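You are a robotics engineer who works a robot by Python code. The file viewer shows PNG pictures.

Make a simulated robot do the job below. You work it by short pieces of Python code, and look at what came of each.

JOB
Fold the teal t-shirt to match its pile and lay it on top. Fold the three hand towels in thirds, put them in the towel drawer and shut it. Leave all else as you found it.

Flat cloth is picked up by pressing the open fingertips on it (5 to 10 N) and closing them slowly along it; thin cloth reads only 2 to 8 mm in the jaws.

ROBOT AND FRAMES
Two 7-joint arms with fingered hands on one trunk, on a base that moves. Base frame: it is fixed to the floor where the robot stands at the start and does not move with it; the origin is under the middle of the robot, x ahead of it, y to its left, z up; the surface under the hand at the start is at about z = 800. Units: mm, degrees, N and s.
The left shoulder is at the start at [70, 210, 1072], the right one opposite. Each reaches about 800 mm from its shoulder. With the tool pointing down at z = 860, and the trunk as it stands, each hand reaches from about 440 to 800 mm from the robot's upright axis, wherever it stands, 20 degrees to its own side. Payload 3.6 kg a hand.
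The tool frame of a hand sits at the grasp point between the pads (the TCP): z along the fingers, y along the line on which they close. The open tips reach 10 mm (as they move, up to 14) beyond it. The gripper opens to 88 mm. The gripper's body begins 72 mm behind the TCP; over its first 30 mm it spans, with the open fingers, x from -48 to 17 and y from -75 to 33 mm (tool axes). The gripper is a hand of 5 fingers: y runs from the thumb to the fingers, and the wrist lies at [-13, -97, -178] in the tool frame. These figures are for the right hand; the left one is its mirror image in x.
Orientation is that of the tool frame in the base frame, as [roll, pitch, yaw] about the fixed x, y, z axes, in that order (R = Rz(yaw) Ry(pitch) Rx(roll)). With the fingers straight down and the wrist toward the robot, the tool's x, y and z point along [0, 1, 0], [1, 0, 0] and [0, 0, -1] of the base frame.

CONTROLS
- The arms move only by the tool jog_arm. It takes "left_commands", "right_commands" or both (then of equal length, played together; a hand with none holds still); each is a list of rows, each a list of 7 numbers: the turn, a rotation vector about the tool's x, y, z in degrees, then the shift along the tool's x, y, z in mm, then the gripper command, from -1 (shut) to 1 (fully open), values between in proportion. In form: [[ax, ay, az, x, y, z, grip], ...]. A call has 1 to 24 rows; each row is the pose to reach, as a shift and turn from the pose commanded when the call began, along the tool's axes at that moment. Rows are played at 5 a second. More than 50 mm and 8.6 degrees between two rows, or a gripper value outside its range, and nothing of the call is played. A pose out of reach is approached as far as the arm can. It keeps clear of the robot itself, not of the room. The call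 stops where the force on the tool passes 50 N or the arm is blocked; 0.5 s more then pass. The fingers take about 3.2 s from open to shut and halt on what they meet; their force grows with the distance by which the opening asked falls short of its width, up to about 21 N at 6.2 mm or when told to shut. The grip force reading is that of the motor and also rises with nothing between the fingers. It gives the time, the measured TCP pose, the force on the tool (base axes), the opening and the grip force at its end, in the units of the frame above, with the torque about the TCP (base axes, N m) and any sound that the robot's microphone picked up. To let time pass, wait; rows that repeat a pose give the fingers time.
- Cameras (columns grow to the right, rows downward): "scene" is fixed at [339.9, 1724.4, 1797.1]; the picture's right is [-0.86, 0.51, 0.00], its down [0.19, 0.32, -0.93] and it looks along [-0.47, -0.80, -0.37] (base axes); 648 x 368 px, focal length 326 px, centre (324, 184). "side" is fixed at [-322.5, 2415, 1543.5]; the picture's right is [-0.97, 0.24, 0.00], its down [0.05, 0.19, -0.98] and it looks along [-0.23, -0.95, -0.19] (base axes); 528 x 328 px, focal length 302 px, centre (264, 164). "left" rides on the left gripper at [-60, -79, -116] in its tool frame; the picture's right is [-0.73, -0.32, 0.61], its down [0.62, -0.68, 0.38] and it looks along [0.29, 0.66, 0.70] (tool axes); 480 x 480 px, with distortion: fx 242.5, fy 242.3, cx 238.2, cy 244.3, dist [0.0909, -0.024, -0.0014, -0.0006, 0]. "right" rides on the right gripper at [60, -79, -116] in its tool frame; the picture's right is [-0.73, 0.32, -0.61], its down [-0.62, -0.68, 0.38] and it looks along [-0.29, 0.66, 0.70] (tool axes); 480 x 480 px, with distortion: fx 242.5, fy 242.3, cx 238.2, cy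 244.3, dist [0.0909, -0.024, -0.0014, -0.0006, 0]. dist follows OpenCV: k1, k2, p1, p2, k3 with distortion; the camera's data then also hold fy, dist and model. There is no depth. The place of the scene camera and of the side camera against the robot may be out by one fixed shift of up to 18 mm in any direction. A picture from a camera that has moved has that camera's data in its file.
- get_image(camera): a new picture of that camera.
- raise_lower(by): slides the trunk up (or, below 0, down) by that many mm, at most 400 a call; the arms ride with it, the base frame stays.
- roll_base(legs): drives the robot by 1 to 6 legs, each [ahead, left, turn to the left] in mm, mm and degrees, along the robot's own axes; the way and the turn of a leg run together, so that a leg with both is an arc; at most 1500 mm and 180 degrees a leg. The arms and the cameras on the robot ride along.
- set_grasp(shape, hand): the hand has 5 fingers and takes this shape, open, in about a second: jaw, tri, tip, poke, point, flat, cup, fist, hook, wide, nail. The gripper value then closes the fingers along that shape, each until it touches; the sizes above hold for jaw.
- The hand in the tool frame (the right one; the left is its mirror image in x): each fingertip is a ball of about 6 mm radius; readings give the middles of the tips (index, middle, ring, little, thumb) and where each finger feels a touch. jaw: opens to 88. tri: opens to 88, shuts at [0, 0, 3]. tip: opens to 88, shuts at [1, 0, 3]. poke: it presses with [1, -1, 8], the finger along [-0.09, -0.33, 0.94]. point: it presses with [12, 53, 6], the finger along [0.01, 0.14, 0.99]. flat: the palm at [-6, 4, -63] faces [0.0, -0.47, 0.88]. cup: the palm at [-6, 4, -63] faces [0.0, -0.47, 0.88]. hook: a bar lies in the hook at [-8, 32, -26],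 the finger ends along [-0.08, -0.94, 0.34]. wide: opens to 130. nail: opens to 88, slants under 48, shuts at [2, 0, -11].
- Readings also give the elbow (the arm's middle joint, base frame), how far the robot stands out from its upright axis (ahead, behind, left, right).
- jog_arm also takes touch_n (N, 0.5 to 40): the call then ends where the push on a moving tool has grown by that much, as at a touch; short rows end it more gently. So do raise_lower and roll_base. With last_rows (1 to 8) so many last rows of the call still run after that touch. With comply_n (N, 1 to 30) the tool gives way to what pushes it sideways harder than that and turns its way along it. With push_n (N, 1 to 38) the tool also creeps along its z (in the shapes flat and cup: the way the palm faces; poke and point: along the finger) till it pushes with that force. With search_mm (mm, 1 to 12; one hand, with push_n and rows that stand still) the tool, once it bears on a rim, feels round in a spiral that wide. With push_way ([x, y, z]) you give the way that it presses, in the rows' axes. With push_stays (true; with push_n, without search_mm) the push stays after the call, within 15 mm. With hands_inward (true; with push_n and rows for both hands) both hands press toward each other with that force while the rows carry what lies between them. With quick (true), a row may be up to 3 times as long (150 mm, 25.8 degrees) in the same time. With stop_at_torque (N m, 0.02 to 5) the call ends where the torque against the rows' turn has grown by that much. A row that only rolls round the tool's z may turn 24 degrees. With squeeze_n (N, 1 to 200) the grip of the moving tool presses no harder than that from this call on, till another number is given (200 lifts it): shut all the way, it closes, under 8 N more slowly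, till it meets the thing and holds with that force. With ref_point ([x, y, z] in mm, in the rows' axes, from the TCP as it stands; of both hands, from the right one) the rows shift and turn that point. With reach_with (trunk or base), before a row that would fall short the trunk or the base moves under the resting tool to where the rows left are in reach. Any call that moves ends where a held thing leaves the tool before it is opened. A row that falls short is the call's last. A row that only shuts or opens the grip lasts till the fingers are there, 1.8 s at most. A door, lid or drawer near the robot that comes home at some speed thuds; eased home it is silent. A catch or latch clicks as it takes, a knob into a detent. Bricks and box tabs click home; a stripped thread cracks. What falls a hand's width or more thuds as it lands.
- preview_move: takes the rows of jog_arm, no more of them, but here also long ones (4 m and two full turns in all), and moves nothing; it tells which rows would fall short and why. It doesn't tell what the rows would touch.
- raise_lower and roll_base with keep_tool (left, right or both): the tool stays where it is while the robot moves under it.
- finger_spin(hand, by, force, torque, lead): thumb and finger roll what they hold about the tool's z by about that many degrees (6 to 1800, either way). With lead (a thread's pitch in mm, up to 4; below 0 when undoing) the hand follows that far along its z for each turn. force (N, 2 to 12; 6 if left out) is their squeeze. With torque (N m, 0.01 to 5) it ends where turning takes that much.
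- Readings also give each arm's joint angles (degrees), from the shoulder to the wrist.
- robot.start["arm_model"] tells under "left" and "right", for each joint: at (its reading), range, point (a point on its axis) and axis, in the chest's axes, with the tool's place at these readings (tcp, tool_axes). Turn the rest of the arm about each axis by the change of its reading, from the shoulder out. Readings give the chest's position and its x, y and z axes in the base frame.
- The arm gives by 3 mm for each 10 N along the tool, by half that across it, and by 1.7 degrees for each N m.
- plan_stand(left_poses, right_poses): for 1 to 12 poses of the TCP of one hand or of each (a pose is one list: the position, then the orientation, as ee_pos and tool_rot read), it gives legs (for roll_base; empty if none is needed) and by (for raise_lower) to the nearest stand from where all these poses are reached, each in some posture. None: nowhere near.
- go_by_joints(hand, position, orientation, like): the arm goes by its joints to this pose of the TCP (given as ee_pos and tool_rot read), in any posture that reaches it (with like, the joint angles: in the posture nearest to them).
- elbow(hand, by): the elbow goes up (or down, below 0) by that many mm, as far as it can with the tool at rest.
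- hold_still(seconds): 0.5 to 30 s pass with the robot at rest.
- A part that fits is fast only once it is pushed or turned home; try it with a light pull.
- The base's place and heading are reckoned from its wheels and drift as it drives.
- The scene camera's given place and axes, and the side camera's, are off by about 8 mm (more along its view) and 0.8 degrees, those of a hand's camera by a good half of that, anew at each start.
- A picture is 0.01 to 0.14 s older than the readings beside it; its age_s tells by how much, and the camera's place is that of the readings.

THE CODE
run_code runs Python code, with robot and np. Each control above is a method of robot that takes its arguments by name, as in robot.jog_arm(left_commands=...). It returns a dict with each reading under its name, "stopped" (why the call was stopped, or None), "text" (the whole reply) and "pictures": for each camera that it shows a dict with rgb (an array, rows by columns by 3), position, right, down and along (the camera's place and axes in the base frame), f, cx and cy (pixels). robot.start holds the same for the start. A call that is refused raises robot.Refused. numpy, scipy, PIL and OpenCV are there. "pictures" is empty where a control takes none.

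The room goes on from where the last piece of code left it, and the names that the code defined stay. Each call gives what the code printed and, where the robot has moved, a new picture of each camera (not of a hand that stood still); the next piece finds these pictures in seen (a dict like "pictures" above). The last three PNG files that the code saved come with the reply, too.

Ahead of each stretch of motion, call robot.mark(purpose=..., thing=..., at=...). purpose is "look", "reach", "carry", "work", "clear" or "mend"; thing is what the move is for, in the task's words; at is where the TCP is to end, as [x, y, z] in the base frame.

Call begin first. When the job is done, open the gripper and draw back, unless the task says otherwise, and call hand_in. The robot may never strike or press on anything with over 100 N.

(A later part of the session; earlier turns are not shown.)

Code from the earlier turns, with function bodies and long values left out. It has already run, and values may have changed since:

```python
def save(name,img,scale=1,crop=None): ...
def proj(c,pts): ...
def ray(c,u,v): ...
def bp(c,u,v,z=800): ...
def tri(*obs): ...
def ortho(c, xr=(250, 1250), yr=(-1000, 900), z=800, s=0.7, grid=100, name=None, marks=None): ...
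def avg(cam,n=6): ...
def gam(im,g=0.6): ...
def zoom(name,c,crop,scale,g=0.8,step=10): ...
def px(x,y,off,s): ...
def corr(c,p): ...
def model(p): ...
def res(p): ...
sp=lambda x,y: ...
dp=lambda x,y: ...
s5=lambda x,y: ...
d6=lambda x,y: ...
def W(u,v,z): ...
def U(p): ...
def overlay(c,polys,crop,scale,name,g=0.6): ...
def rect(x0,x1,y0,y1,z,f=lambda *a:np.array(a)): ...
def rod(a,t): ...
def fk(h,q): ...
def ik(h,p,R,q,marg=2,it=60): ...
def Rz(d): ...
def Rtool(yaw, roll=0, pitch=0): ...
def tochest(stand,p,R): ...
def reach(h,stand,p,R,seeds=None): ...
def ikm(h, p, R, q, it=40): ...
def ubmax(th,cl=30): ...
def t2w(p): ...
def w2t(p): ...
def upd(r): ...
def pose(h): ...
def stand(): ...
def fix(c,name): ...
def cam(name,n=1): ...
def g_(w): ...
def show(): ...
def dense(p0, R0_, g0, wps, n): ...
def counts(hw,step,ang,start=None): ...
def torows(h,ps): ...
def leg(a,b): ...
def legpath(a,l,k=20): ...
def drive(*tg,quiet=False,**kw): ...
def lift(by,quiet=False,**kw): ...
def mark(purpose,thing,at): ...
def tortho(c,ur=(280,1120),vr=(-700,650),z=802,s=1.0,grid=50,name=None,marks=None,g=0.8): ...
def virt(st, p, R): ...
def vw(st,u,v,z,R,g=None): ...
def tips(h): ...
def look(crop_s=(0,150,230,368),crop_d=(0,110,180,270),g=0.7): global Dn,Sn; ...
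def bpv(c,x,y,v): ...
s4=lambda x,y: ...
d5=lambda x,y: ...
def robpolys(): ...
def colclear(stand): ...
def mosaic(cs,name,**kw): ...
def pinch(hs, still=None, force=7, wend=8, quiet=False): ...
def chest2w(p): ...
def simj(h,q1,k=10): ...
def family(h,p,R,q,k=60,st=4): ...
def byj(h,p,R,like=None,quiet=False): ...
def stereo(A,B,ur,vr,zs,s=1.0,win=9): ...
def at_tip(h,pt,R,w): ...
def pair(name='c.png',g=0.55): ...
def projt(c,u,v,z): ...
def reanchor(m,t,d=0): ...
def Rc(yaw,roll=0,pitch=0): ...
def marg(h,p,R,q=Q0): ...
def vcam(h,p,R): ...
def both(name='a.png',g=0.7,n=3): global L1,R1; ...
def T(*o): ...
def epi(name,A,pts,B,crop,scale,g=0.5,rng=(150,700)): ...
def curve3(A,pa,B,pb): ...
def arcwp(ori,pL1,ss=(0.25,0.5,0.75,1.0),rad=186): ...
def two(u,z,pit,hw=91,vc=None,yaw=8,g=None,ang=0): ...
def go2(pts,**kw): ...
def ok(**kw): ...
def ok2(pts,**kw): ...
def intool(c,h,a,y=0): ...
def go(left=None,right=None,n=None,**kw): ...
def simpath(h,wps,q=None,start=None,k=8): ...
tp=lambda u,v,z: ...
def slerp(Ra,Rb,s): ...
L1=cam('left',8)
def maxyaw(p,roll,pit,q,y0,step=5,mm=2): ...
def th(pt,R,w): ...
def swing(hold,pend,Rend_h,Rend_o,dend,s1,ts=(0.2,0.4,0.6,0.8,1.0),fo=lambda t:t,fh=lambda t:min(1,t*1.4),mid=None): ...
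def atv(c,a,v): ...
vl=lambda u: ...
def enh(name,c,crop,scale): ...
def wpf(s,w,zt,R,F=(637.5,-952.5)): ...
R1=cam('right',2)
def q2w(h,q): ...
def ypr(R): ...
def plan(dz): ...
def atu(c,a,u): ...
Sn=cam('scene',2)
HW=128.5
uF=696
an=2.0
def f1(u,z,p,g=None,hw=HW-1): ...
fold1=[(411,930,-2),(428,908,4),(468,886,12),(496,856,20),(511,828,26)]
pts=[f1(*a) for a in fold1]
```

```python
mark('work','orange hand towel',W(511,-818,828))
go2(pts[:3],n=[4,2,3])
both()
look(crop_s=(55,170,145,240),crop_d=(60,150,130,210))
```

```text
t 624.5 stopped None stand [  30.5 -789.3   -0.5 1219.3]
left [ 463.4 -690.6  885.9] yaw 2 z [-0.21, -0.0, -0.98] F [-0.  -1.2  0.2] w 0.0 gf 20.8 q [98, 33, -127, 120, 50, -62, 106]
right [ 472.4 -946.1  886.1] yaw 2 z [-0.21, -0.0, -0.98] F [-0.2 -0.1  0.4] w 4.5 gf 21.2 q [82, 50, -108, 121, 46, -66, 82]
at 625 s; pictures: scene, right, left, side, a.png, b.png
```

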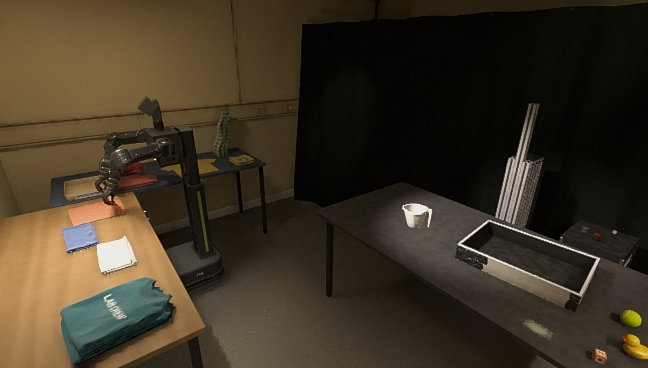

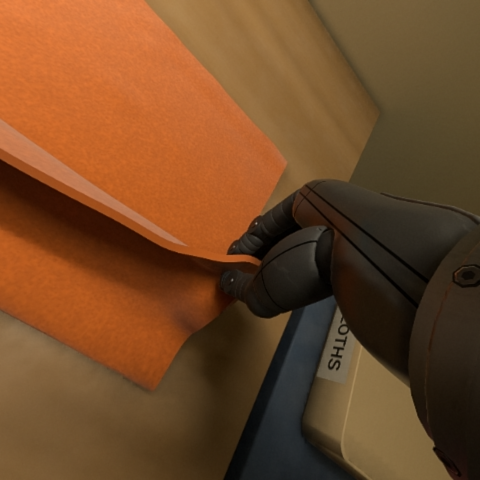

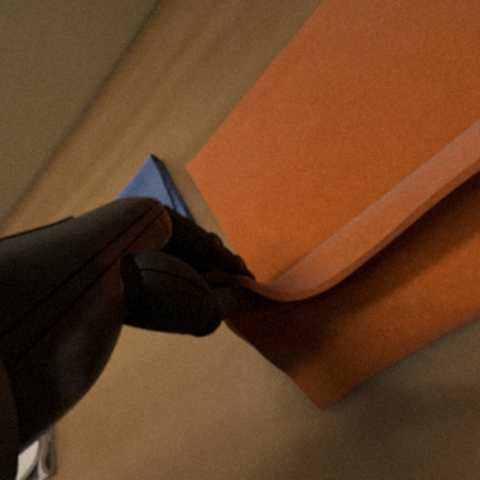

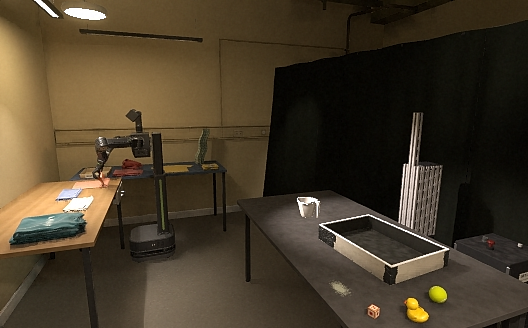

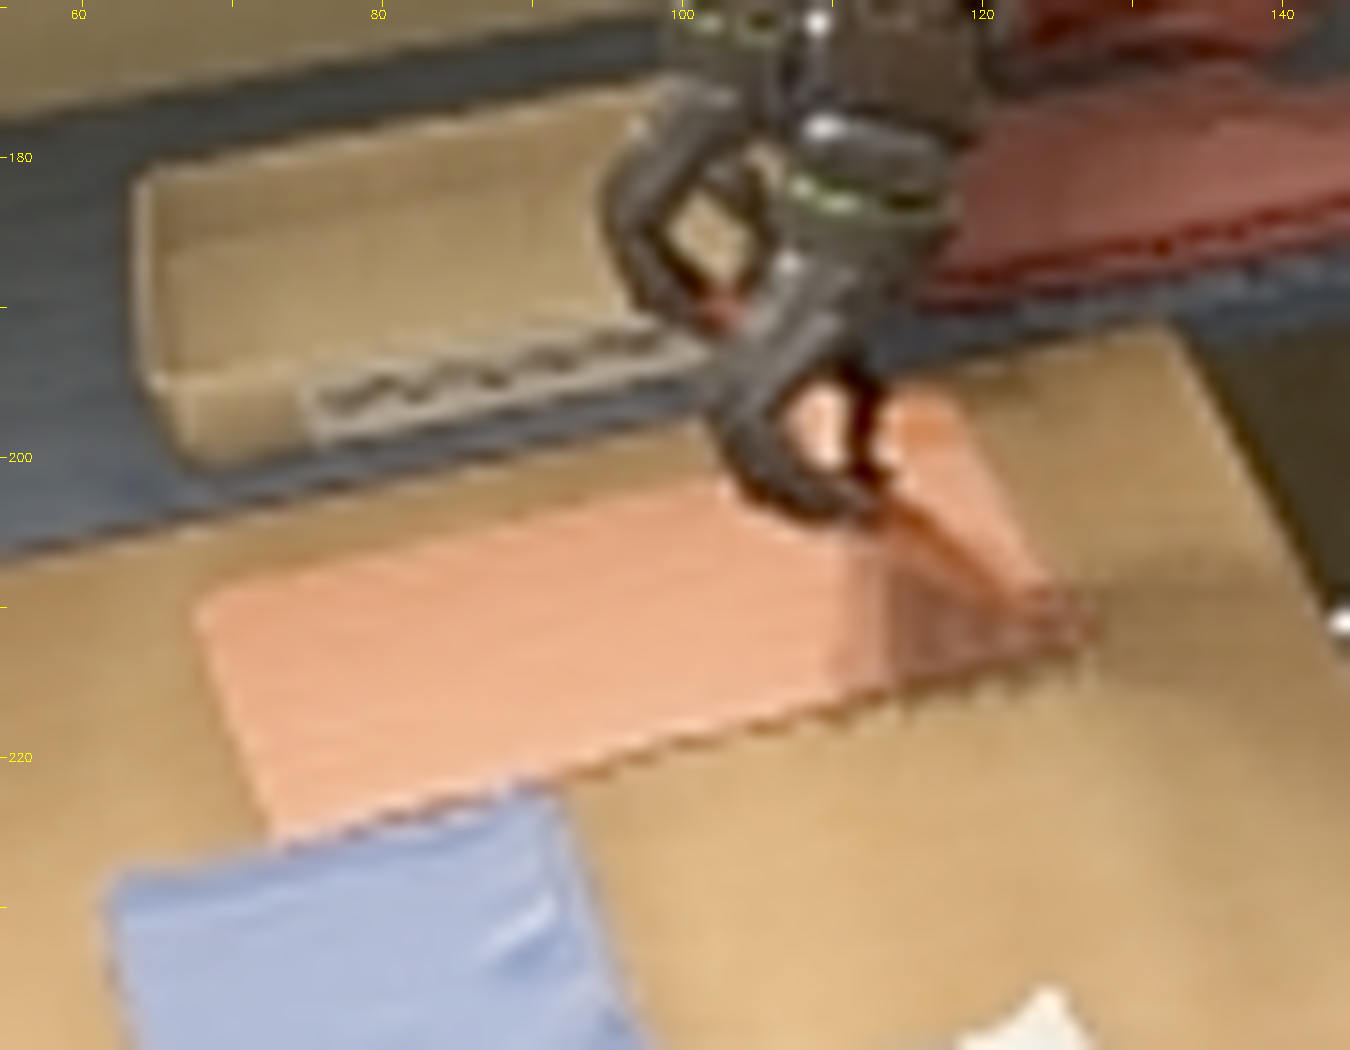

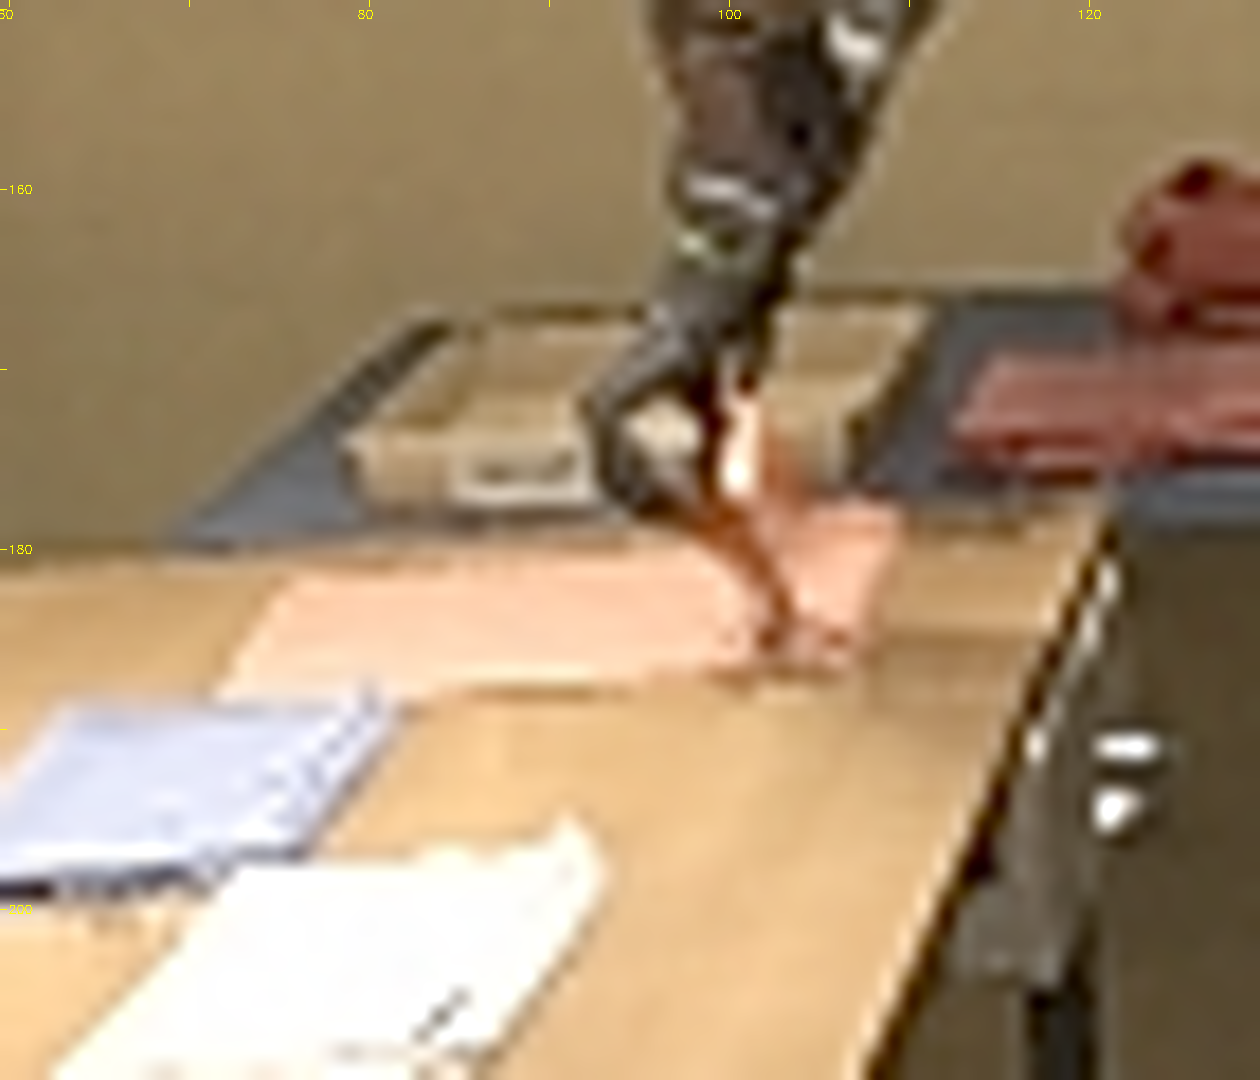

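```python
print('R FR',U(bp(R1,287,164,804)),'fold',U(bp(R1,151,391,812)))
print('L FL',U(bp(L1,186,167,804)),'fold',U(bp(L1,324,408,812)))
print('scene',U(bp(Sn,73.2,226,804)),atv(Sn,(127.5,211),-668))
```

```text
R FR [ 698.2 -961.3  804. ] fold [ 402.5 -966.2  812. ]
L FL [ 686.9 -662.7  804. ] fold [ 387.9 -673.8  812. ]
scene [ 697.2 -657.2  804. ] [ 400. -668.  813.]
at 625 s; pictures: none, as the robot has not moved
```

```python
uF=693;an=2.3
pts=[f1(492,856,20),f1(508,828,26),f1(513,827,26)]
go2(pts,n=[3,3,1])
both()
print('R',U(bp(R1,287,164,804)))
```

```text
t 626.8 stopped None stand [  30.5 -789.3   -0.5 1217.3]
left [ 508.1 -690.7  826.7] yaw 3 z [-0.43, -0.02, -0.9] F [-1.2 -0.8  0.4] w 0.0 gf 20.8 q [88, 28, -123, 95, 72, -54, 80]
right [ 518.2 -945.4  826.3] yaw 2 z [-0.44, -0.02, -0.9] F [-0.2 -0.3  1.4] w 4.5 gf 21.0 q [78, 38, -108, 93, 67, -60, 62]
R [ 626.3 -932.4  804. ]
at 627 s; pictures: scene, right, left, side, a.png
```

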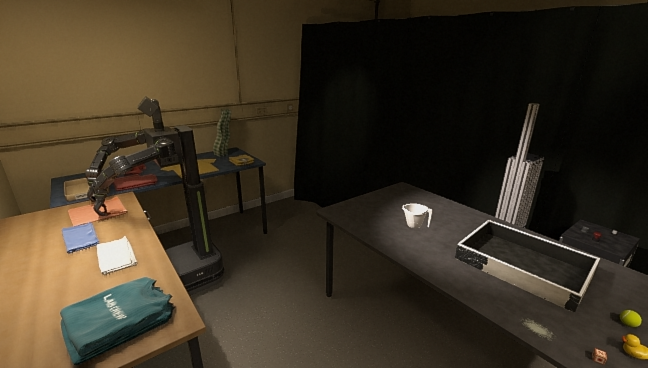

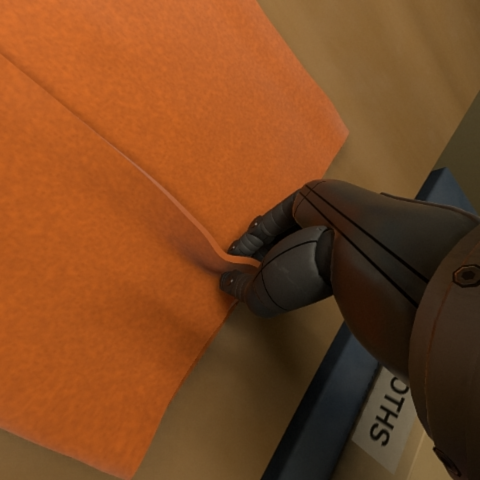

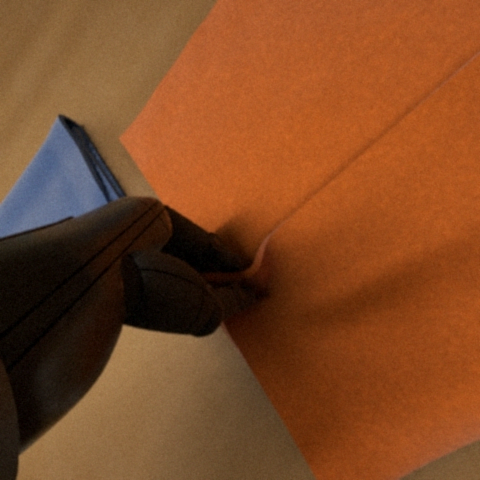

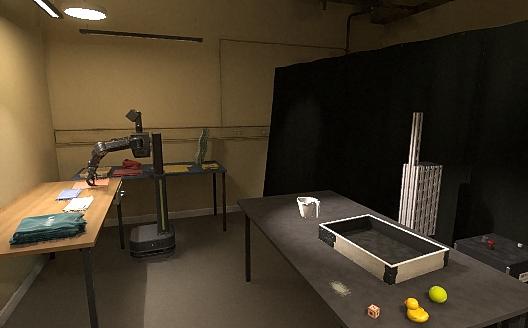

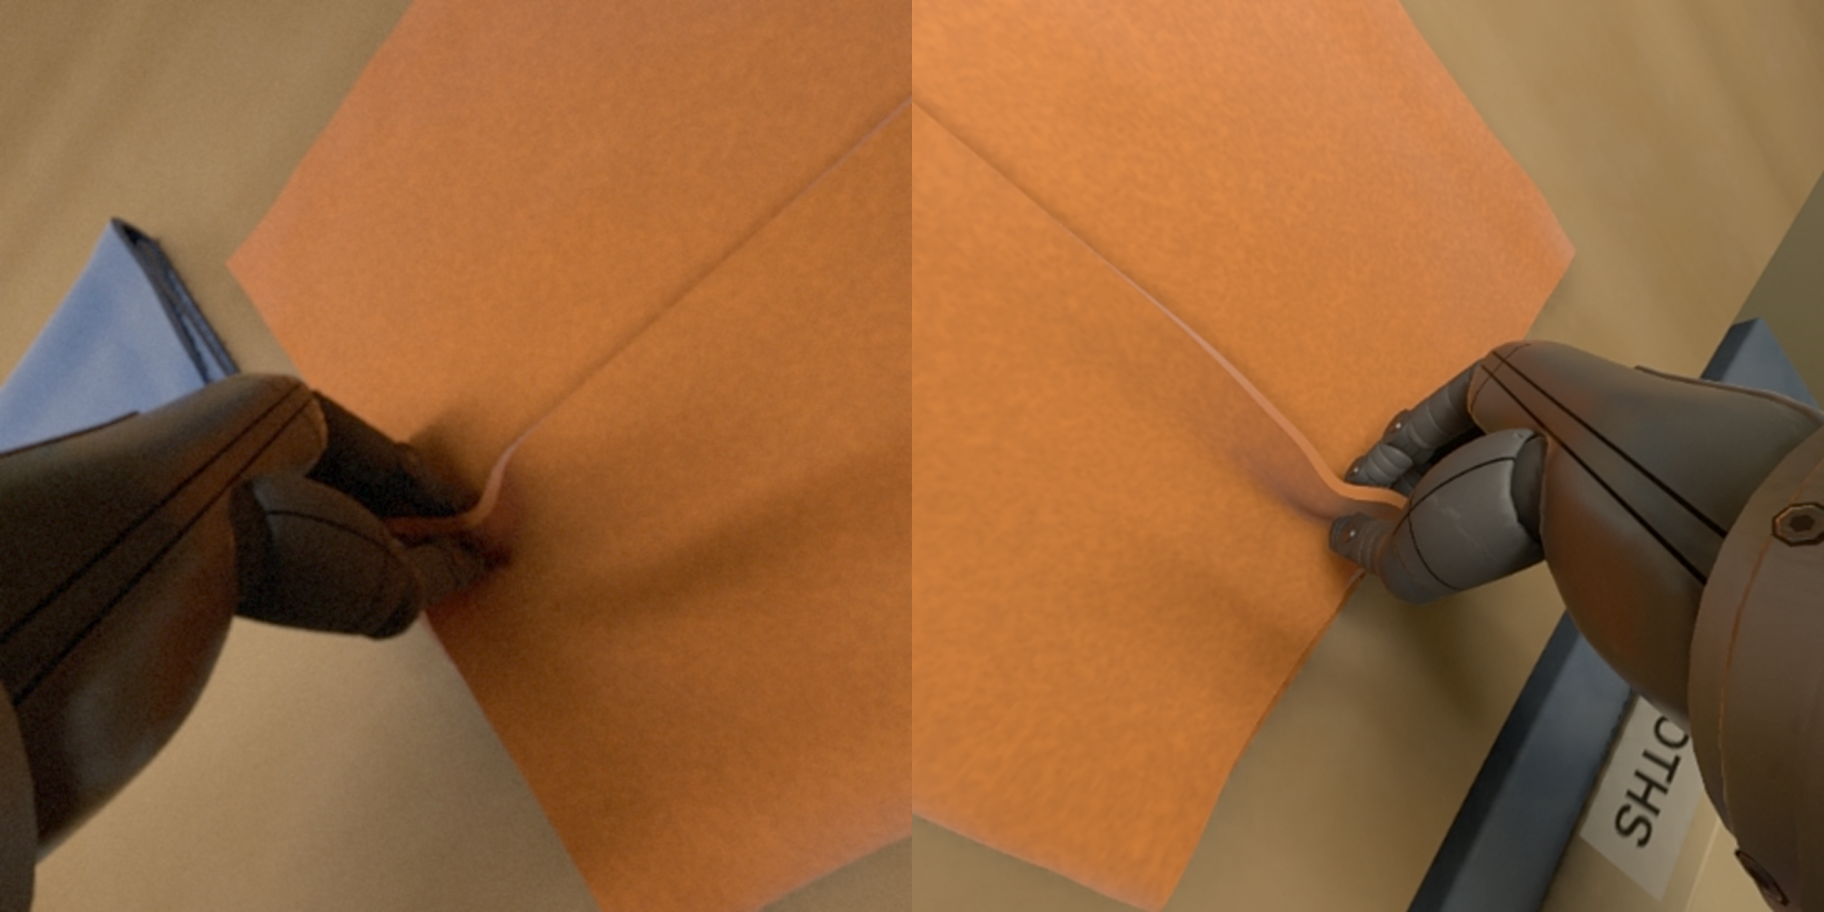

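```python
print('R FR',U(bp(R1,349,132,804)),'fold',U(bp(R1,130,479,812)),U(bp(R1,0,430,812)),'edge',U(bp(R1,0,53,810)),U(bp(R1,100,133,810)))
print('L FL',U(bp(L1,120,138,804)),'fold',U(bp(L1,400,478,812)),U(bp(L1,479,440,812)),'edge',U(bp(L1,479,52,810)),U(bp(L1,350,160,810)))
rel=[f1(515,831,26,g_(26)),f1(537,852,20,g_(40)),f1(600,876,10,g_(48)),f1(uF-20,878,1.5,g_(48),122)]
print(ok2(rel))
dn=[f1(uF-20,878,1.5,g_(48),122),f1(uF-22,819,1.5,g_(48),122)]
print(ok2(rel+dn))
```

```text
R FR [ 700.  -959.9  804. ] fold [ 407.8 -970.3  812. ] [ 404.6 -903.2  812. ] edge [ 534.4 -787.2  810. ] [ 538.2 -836.2  810. ]
L FL [ 689.8 -662.4  804. ] fold [ 394.1 -705.2  812. ] [ 398.1 -745.4  812. ] edge [ 538.4 -854.1  810. ] [ 536.5 -786.6  810. ]
True
True
at 627 s; pictures: scene, side
```

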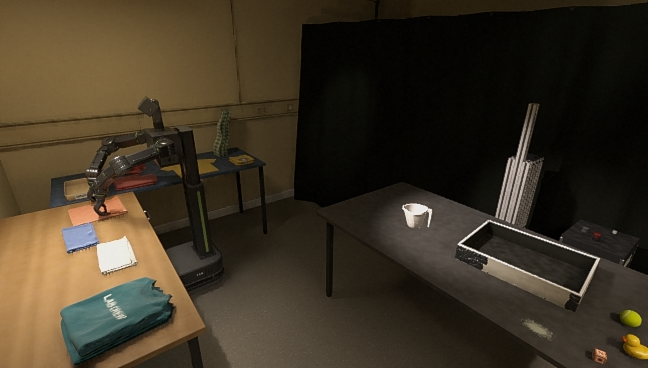

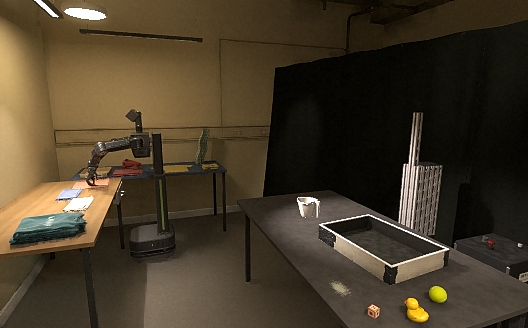

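```python
mark('reach','orange hand towel far edge',W(uF-20,-814,819))
go2(rel,n=[5,3,3,4])
both()
```

```text
t 630.3 stopped None stand [  30.5 -789.3   -0.5 1219. ]
left [ 668.2 -692.9  877.3] yaw 2 z [-0.03, 0.0, -1.0] F [ 0.3 -0.1  0.4] w 47.3 gf 0.0 q [90, 21, -121, 75, 57, -46, 80]
right [ 678.5 -936.2  878.1] yaw 2 z [-0.03, -0.01, -1.0] F [-0.1 -0.5 -0.4] w 47.2 gf 0.0 q [81, 29, -105, 73, 54, -47, 62]
at 630 s; pictures: scene, right, left, side, a.png
```

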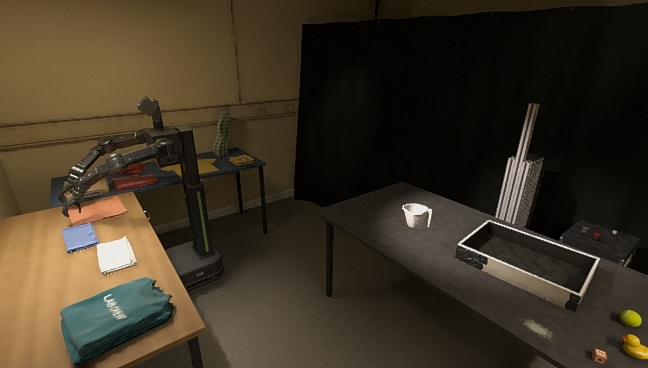

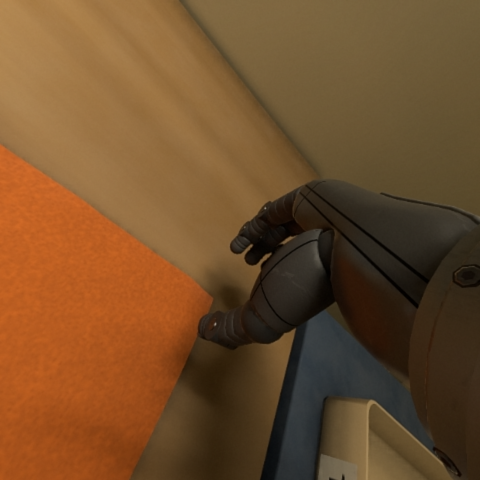

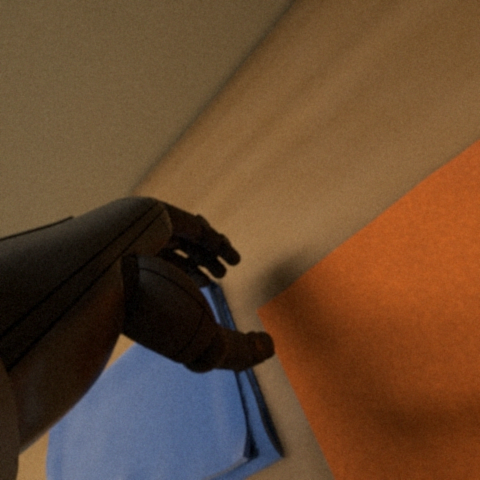

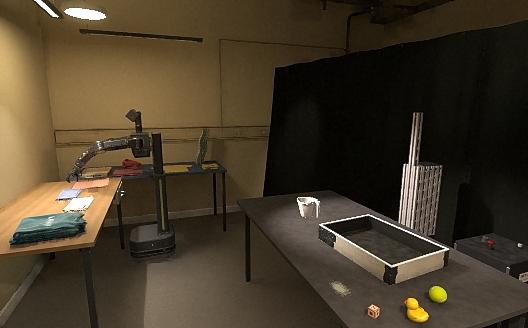

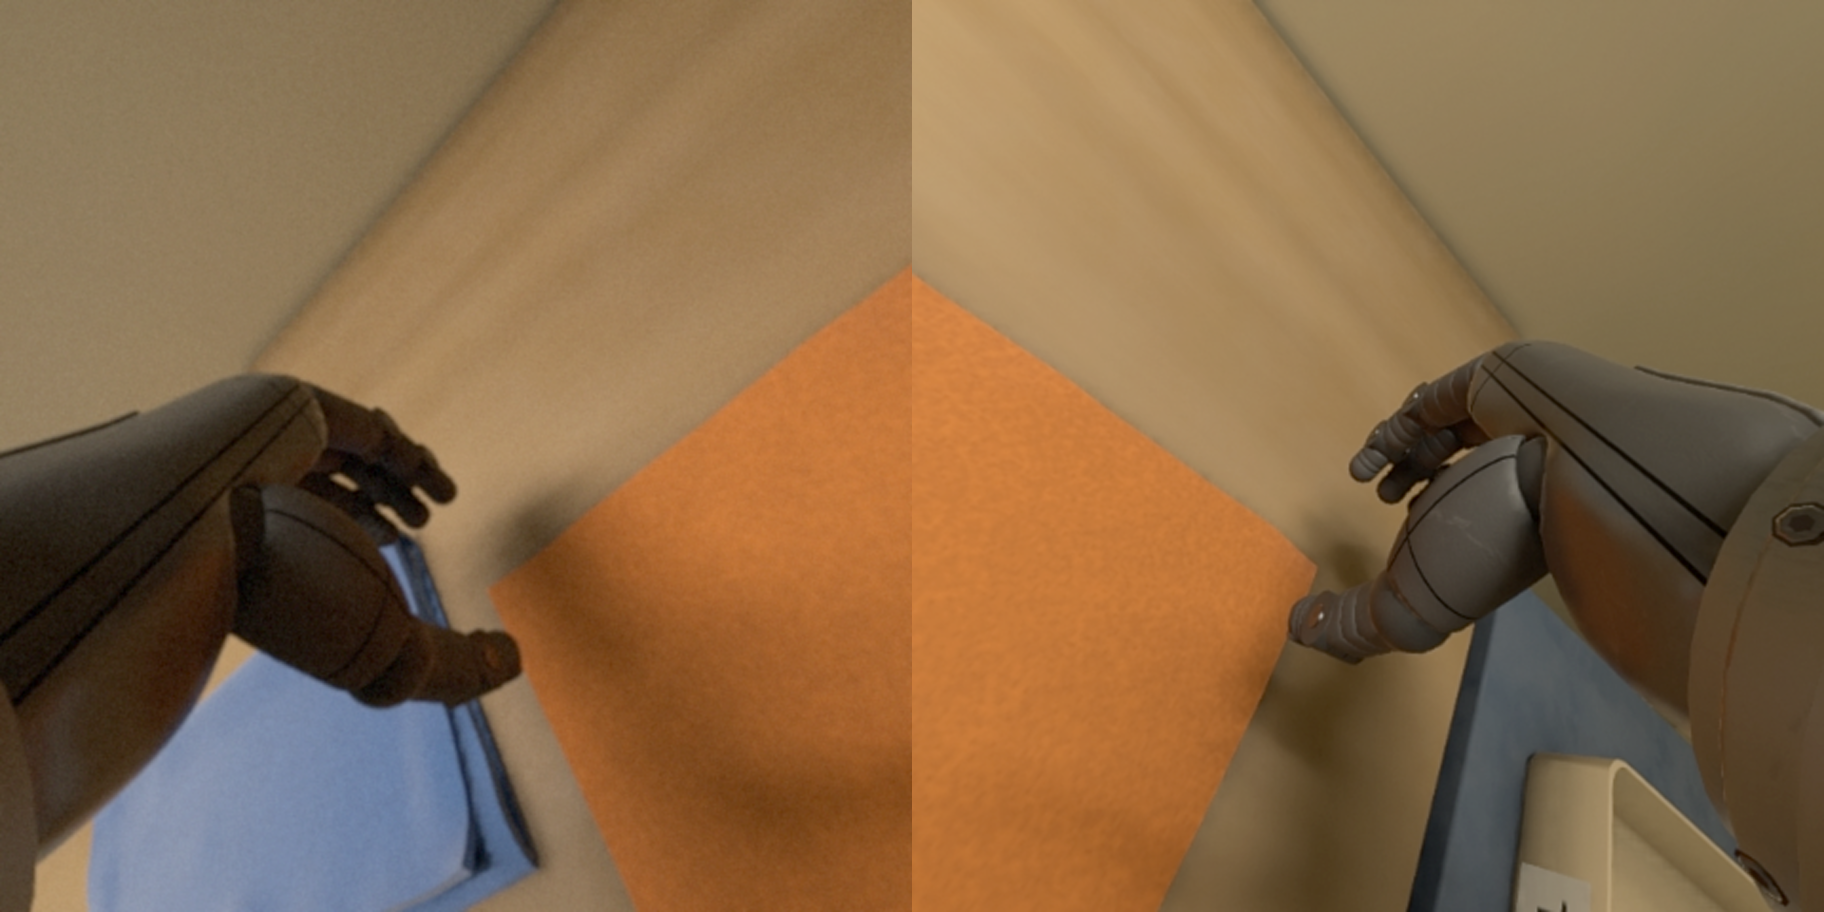

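```python
print('L',[U(bp(L1,*p,804)).round(1).tolist() for p in[(258,311),(300,277),(400,198),(479,139)]])
print('R',[U(bp(R1,*p,804)).round(1).tolist() for p in[(213,298),(190,276),(100,212),(0,144)]])
for h in('left','right'):print(h,tips(h))
look(crop_s=(55,170,145,240),crop_d=(60,150,130,210))
```

```text
L [[687.2, -664.2, 804.0], [690.8, -713.5, 804.0], [697.9, -806.8, 804.0], [700.5, -860.6, 804.0]]
R [[703.4, -960.5, 804.0], [706.1, -930.8, 804.0], [701.2, -844.0, 804.0], [696.1, -776.0, 804.0]]
left [[ 773.4 -613.2  873.5]
 [ 771.4 -598.4  873.6]
 [ 769.3 -584.7  876.5]
 [ 769.4 -572.6  886.9]
 [ 712.6 -617.1  875.1]]
right [[ 809.1 -842.9  874.1]
 [ 811.8 -857.8  874.2]
 [ 814.1 -871.   877.8]
 [ 818.1 -883.1  888.1]
 [ 750.1 -858.   875.7]]
at 630 s; pictures: a.png, b.png
```

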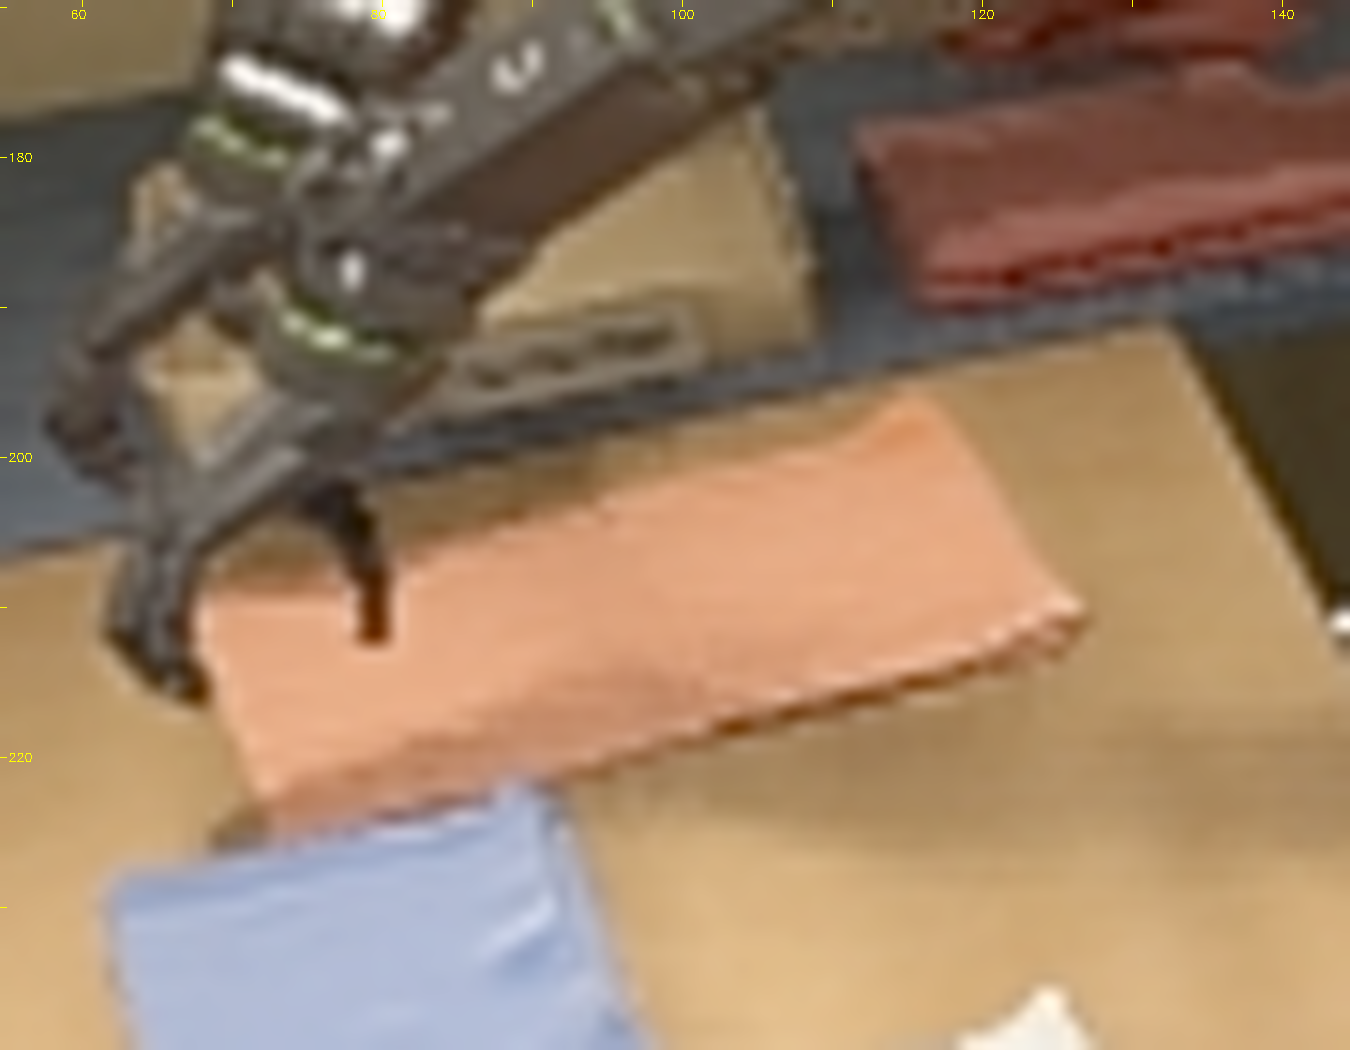

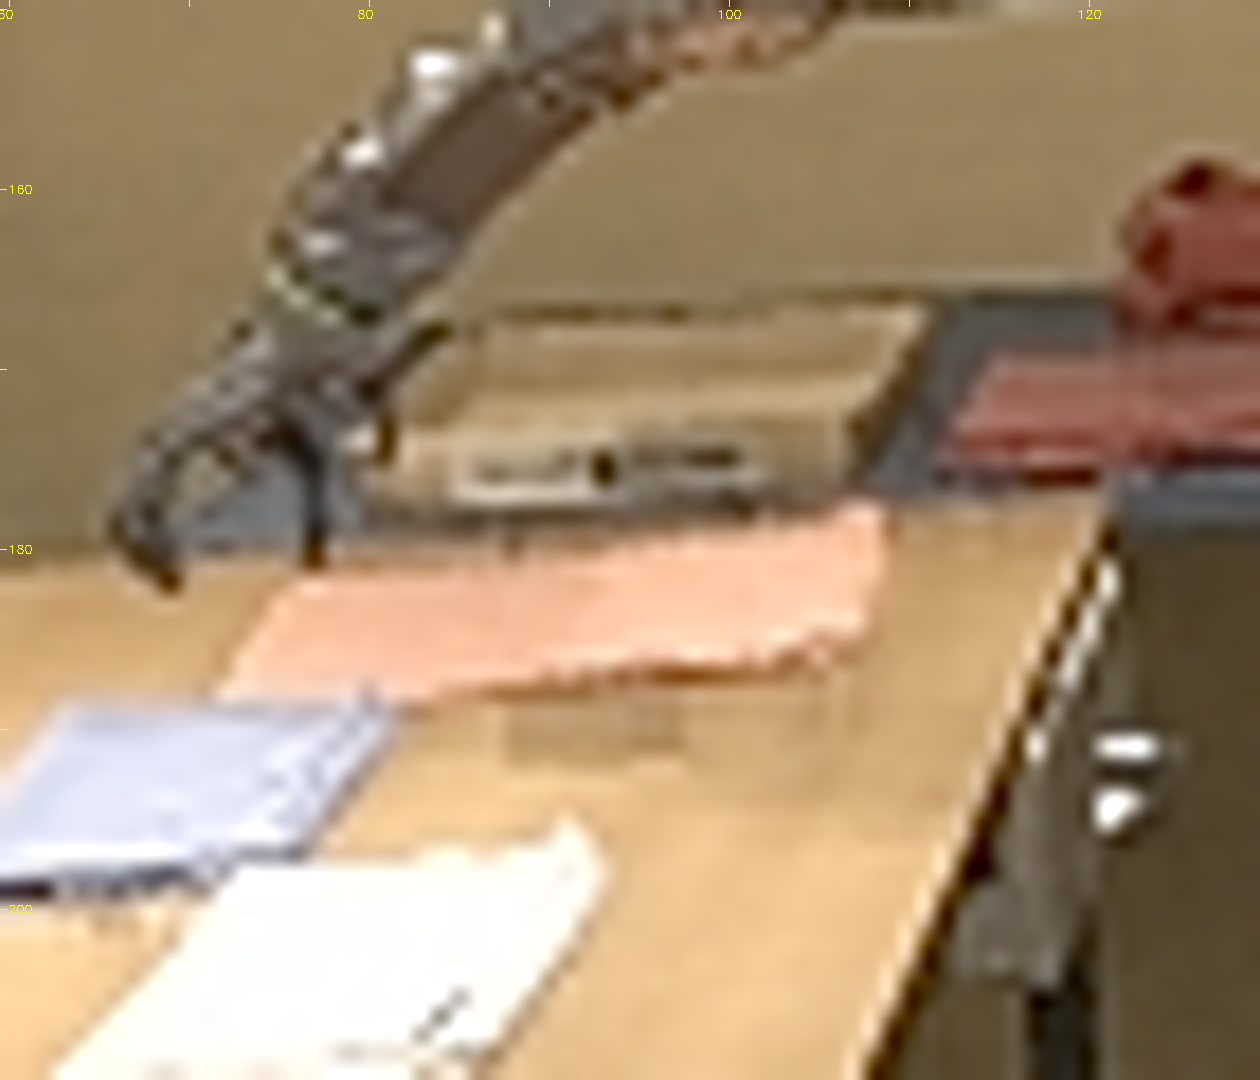

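```python
for h in('left','right'):print(h,[U(t).round(1).tolist() for t in tips(h)])
pl=(W(667,-692,819),Rtool(3,0,1.5),g_(48));pr=(W(682.5,-934,819),Rtool(3,0,1.5),g_(48))
print(ok(left=[pl],right=[pr]))
go(left=[pl],right=[pr],n=[4],quiet=True)
mark('work','orange hand towel far edge',W(655,-814,812))
pinch(['left','right'],still={'left':-1,'right':-1},force=9)
both()
```

```text
left [[698.4, -697.4, 873.5], [698.1, -682.5, 873.6], [697.6, -668.6, 876.5], [699.1, -656.7, 886.9], [637.6, -694.4, 875.1]]
right [[707.7, -929.7, 874.1], [708.6, -944.8, 874.2], [709.5, -958.2, 877.8], [712.0, -970.6, 888.1], [647.3, -938.0, 875.7]]
True
pressed {'left': ([666.6, -691.5, 811.0], 4.0), 'right': ([682.3, -934.3, 811.4], 3.5)}
t 635.8 stopped None stand [  30.5 -789.3   -0.5 1219.3]
left [ 647.5 -693.6  809.3] yaw 3 z [-0.02, 0.0, -1.0] F [ 2.4 -0.9  8.5] w 11.1 gf 21.2 q [81, 19, -122, 72, 46, -44, 90]
right [ 664.  -935.1  809.7] yaw 3 z [-0.02, 0.0, -1.0] F [ 2.5 -2.  10.5] w 10.9 gf 20.9 q [72, 27, -105, 68, 46, -41, 66]
at 636 s; pictures: scene, right, left, side, a.png
```

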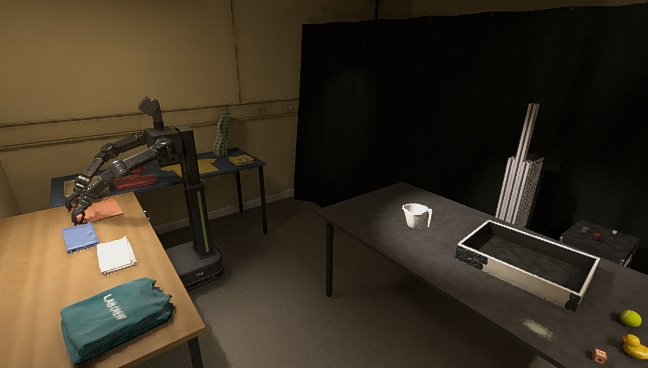

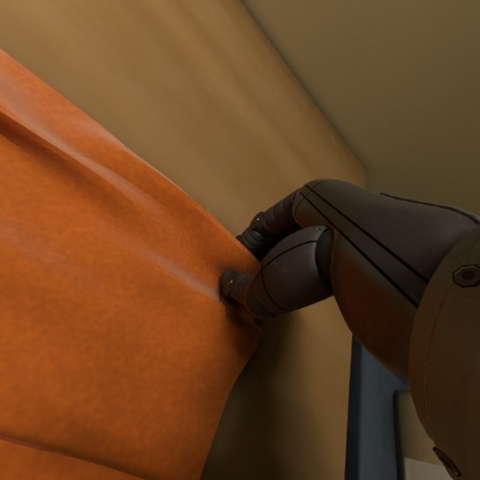

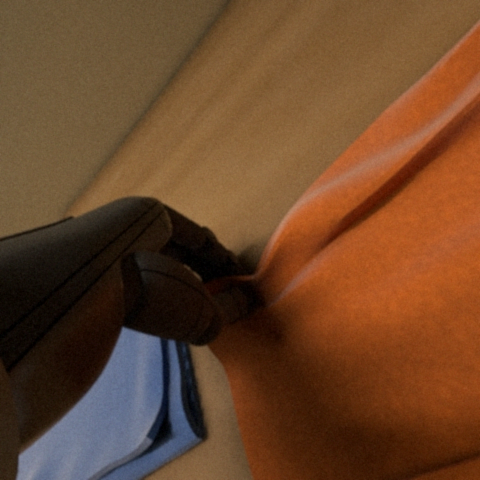

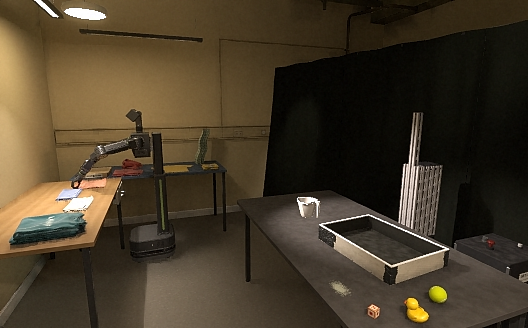

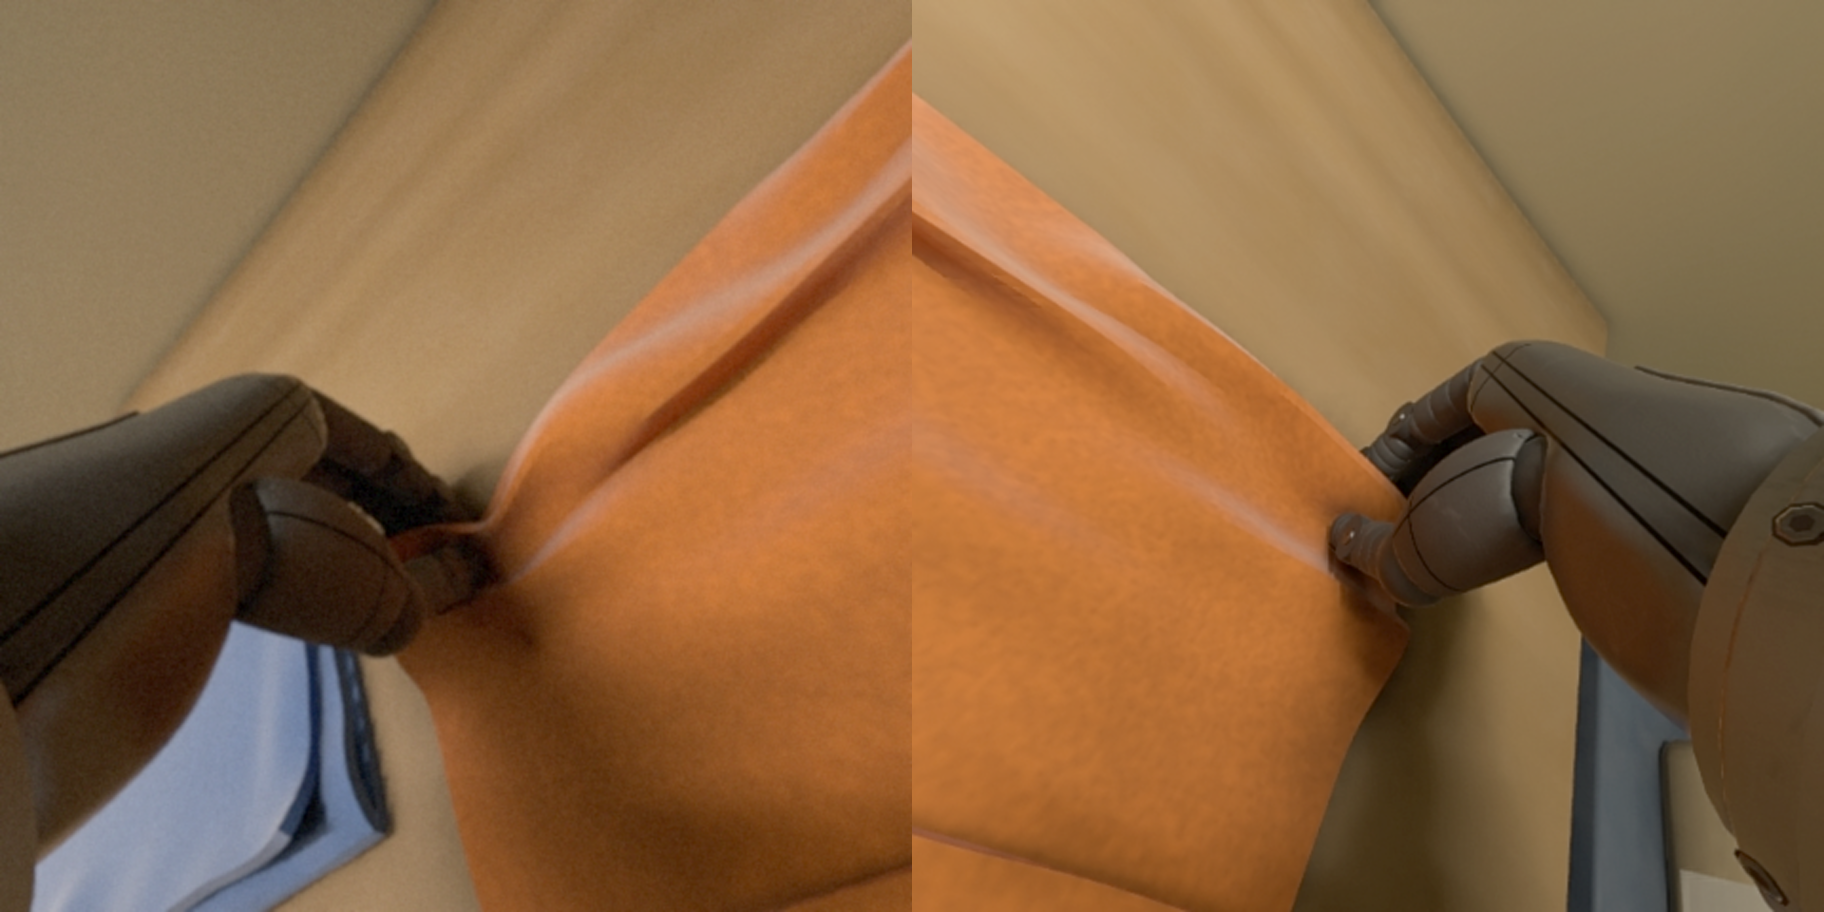

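```python
print('L flap edge',[U(bp(L1,*p,810)).round(1).tolist() for p in[(415,478),(479,454)]])
print('R flap edge',[U(bp(R1,*p,810)).round(1).tolist() for p in[(0,437),(80,456),(145,478)]])
look(crop_s=(55,170,145,240),crop_d=(60,150,130,210))
```

```text
L flap edge [[558.6, -730.0, 810.0], [559.5, -749.6, 810.0]]
R flap edge [[570.2, -891.5, 810.0], [573.6, -914.8, 810.0], [575.9, -939.5, 810.0]]
at 636 s; pictures: a.png, b.png
```

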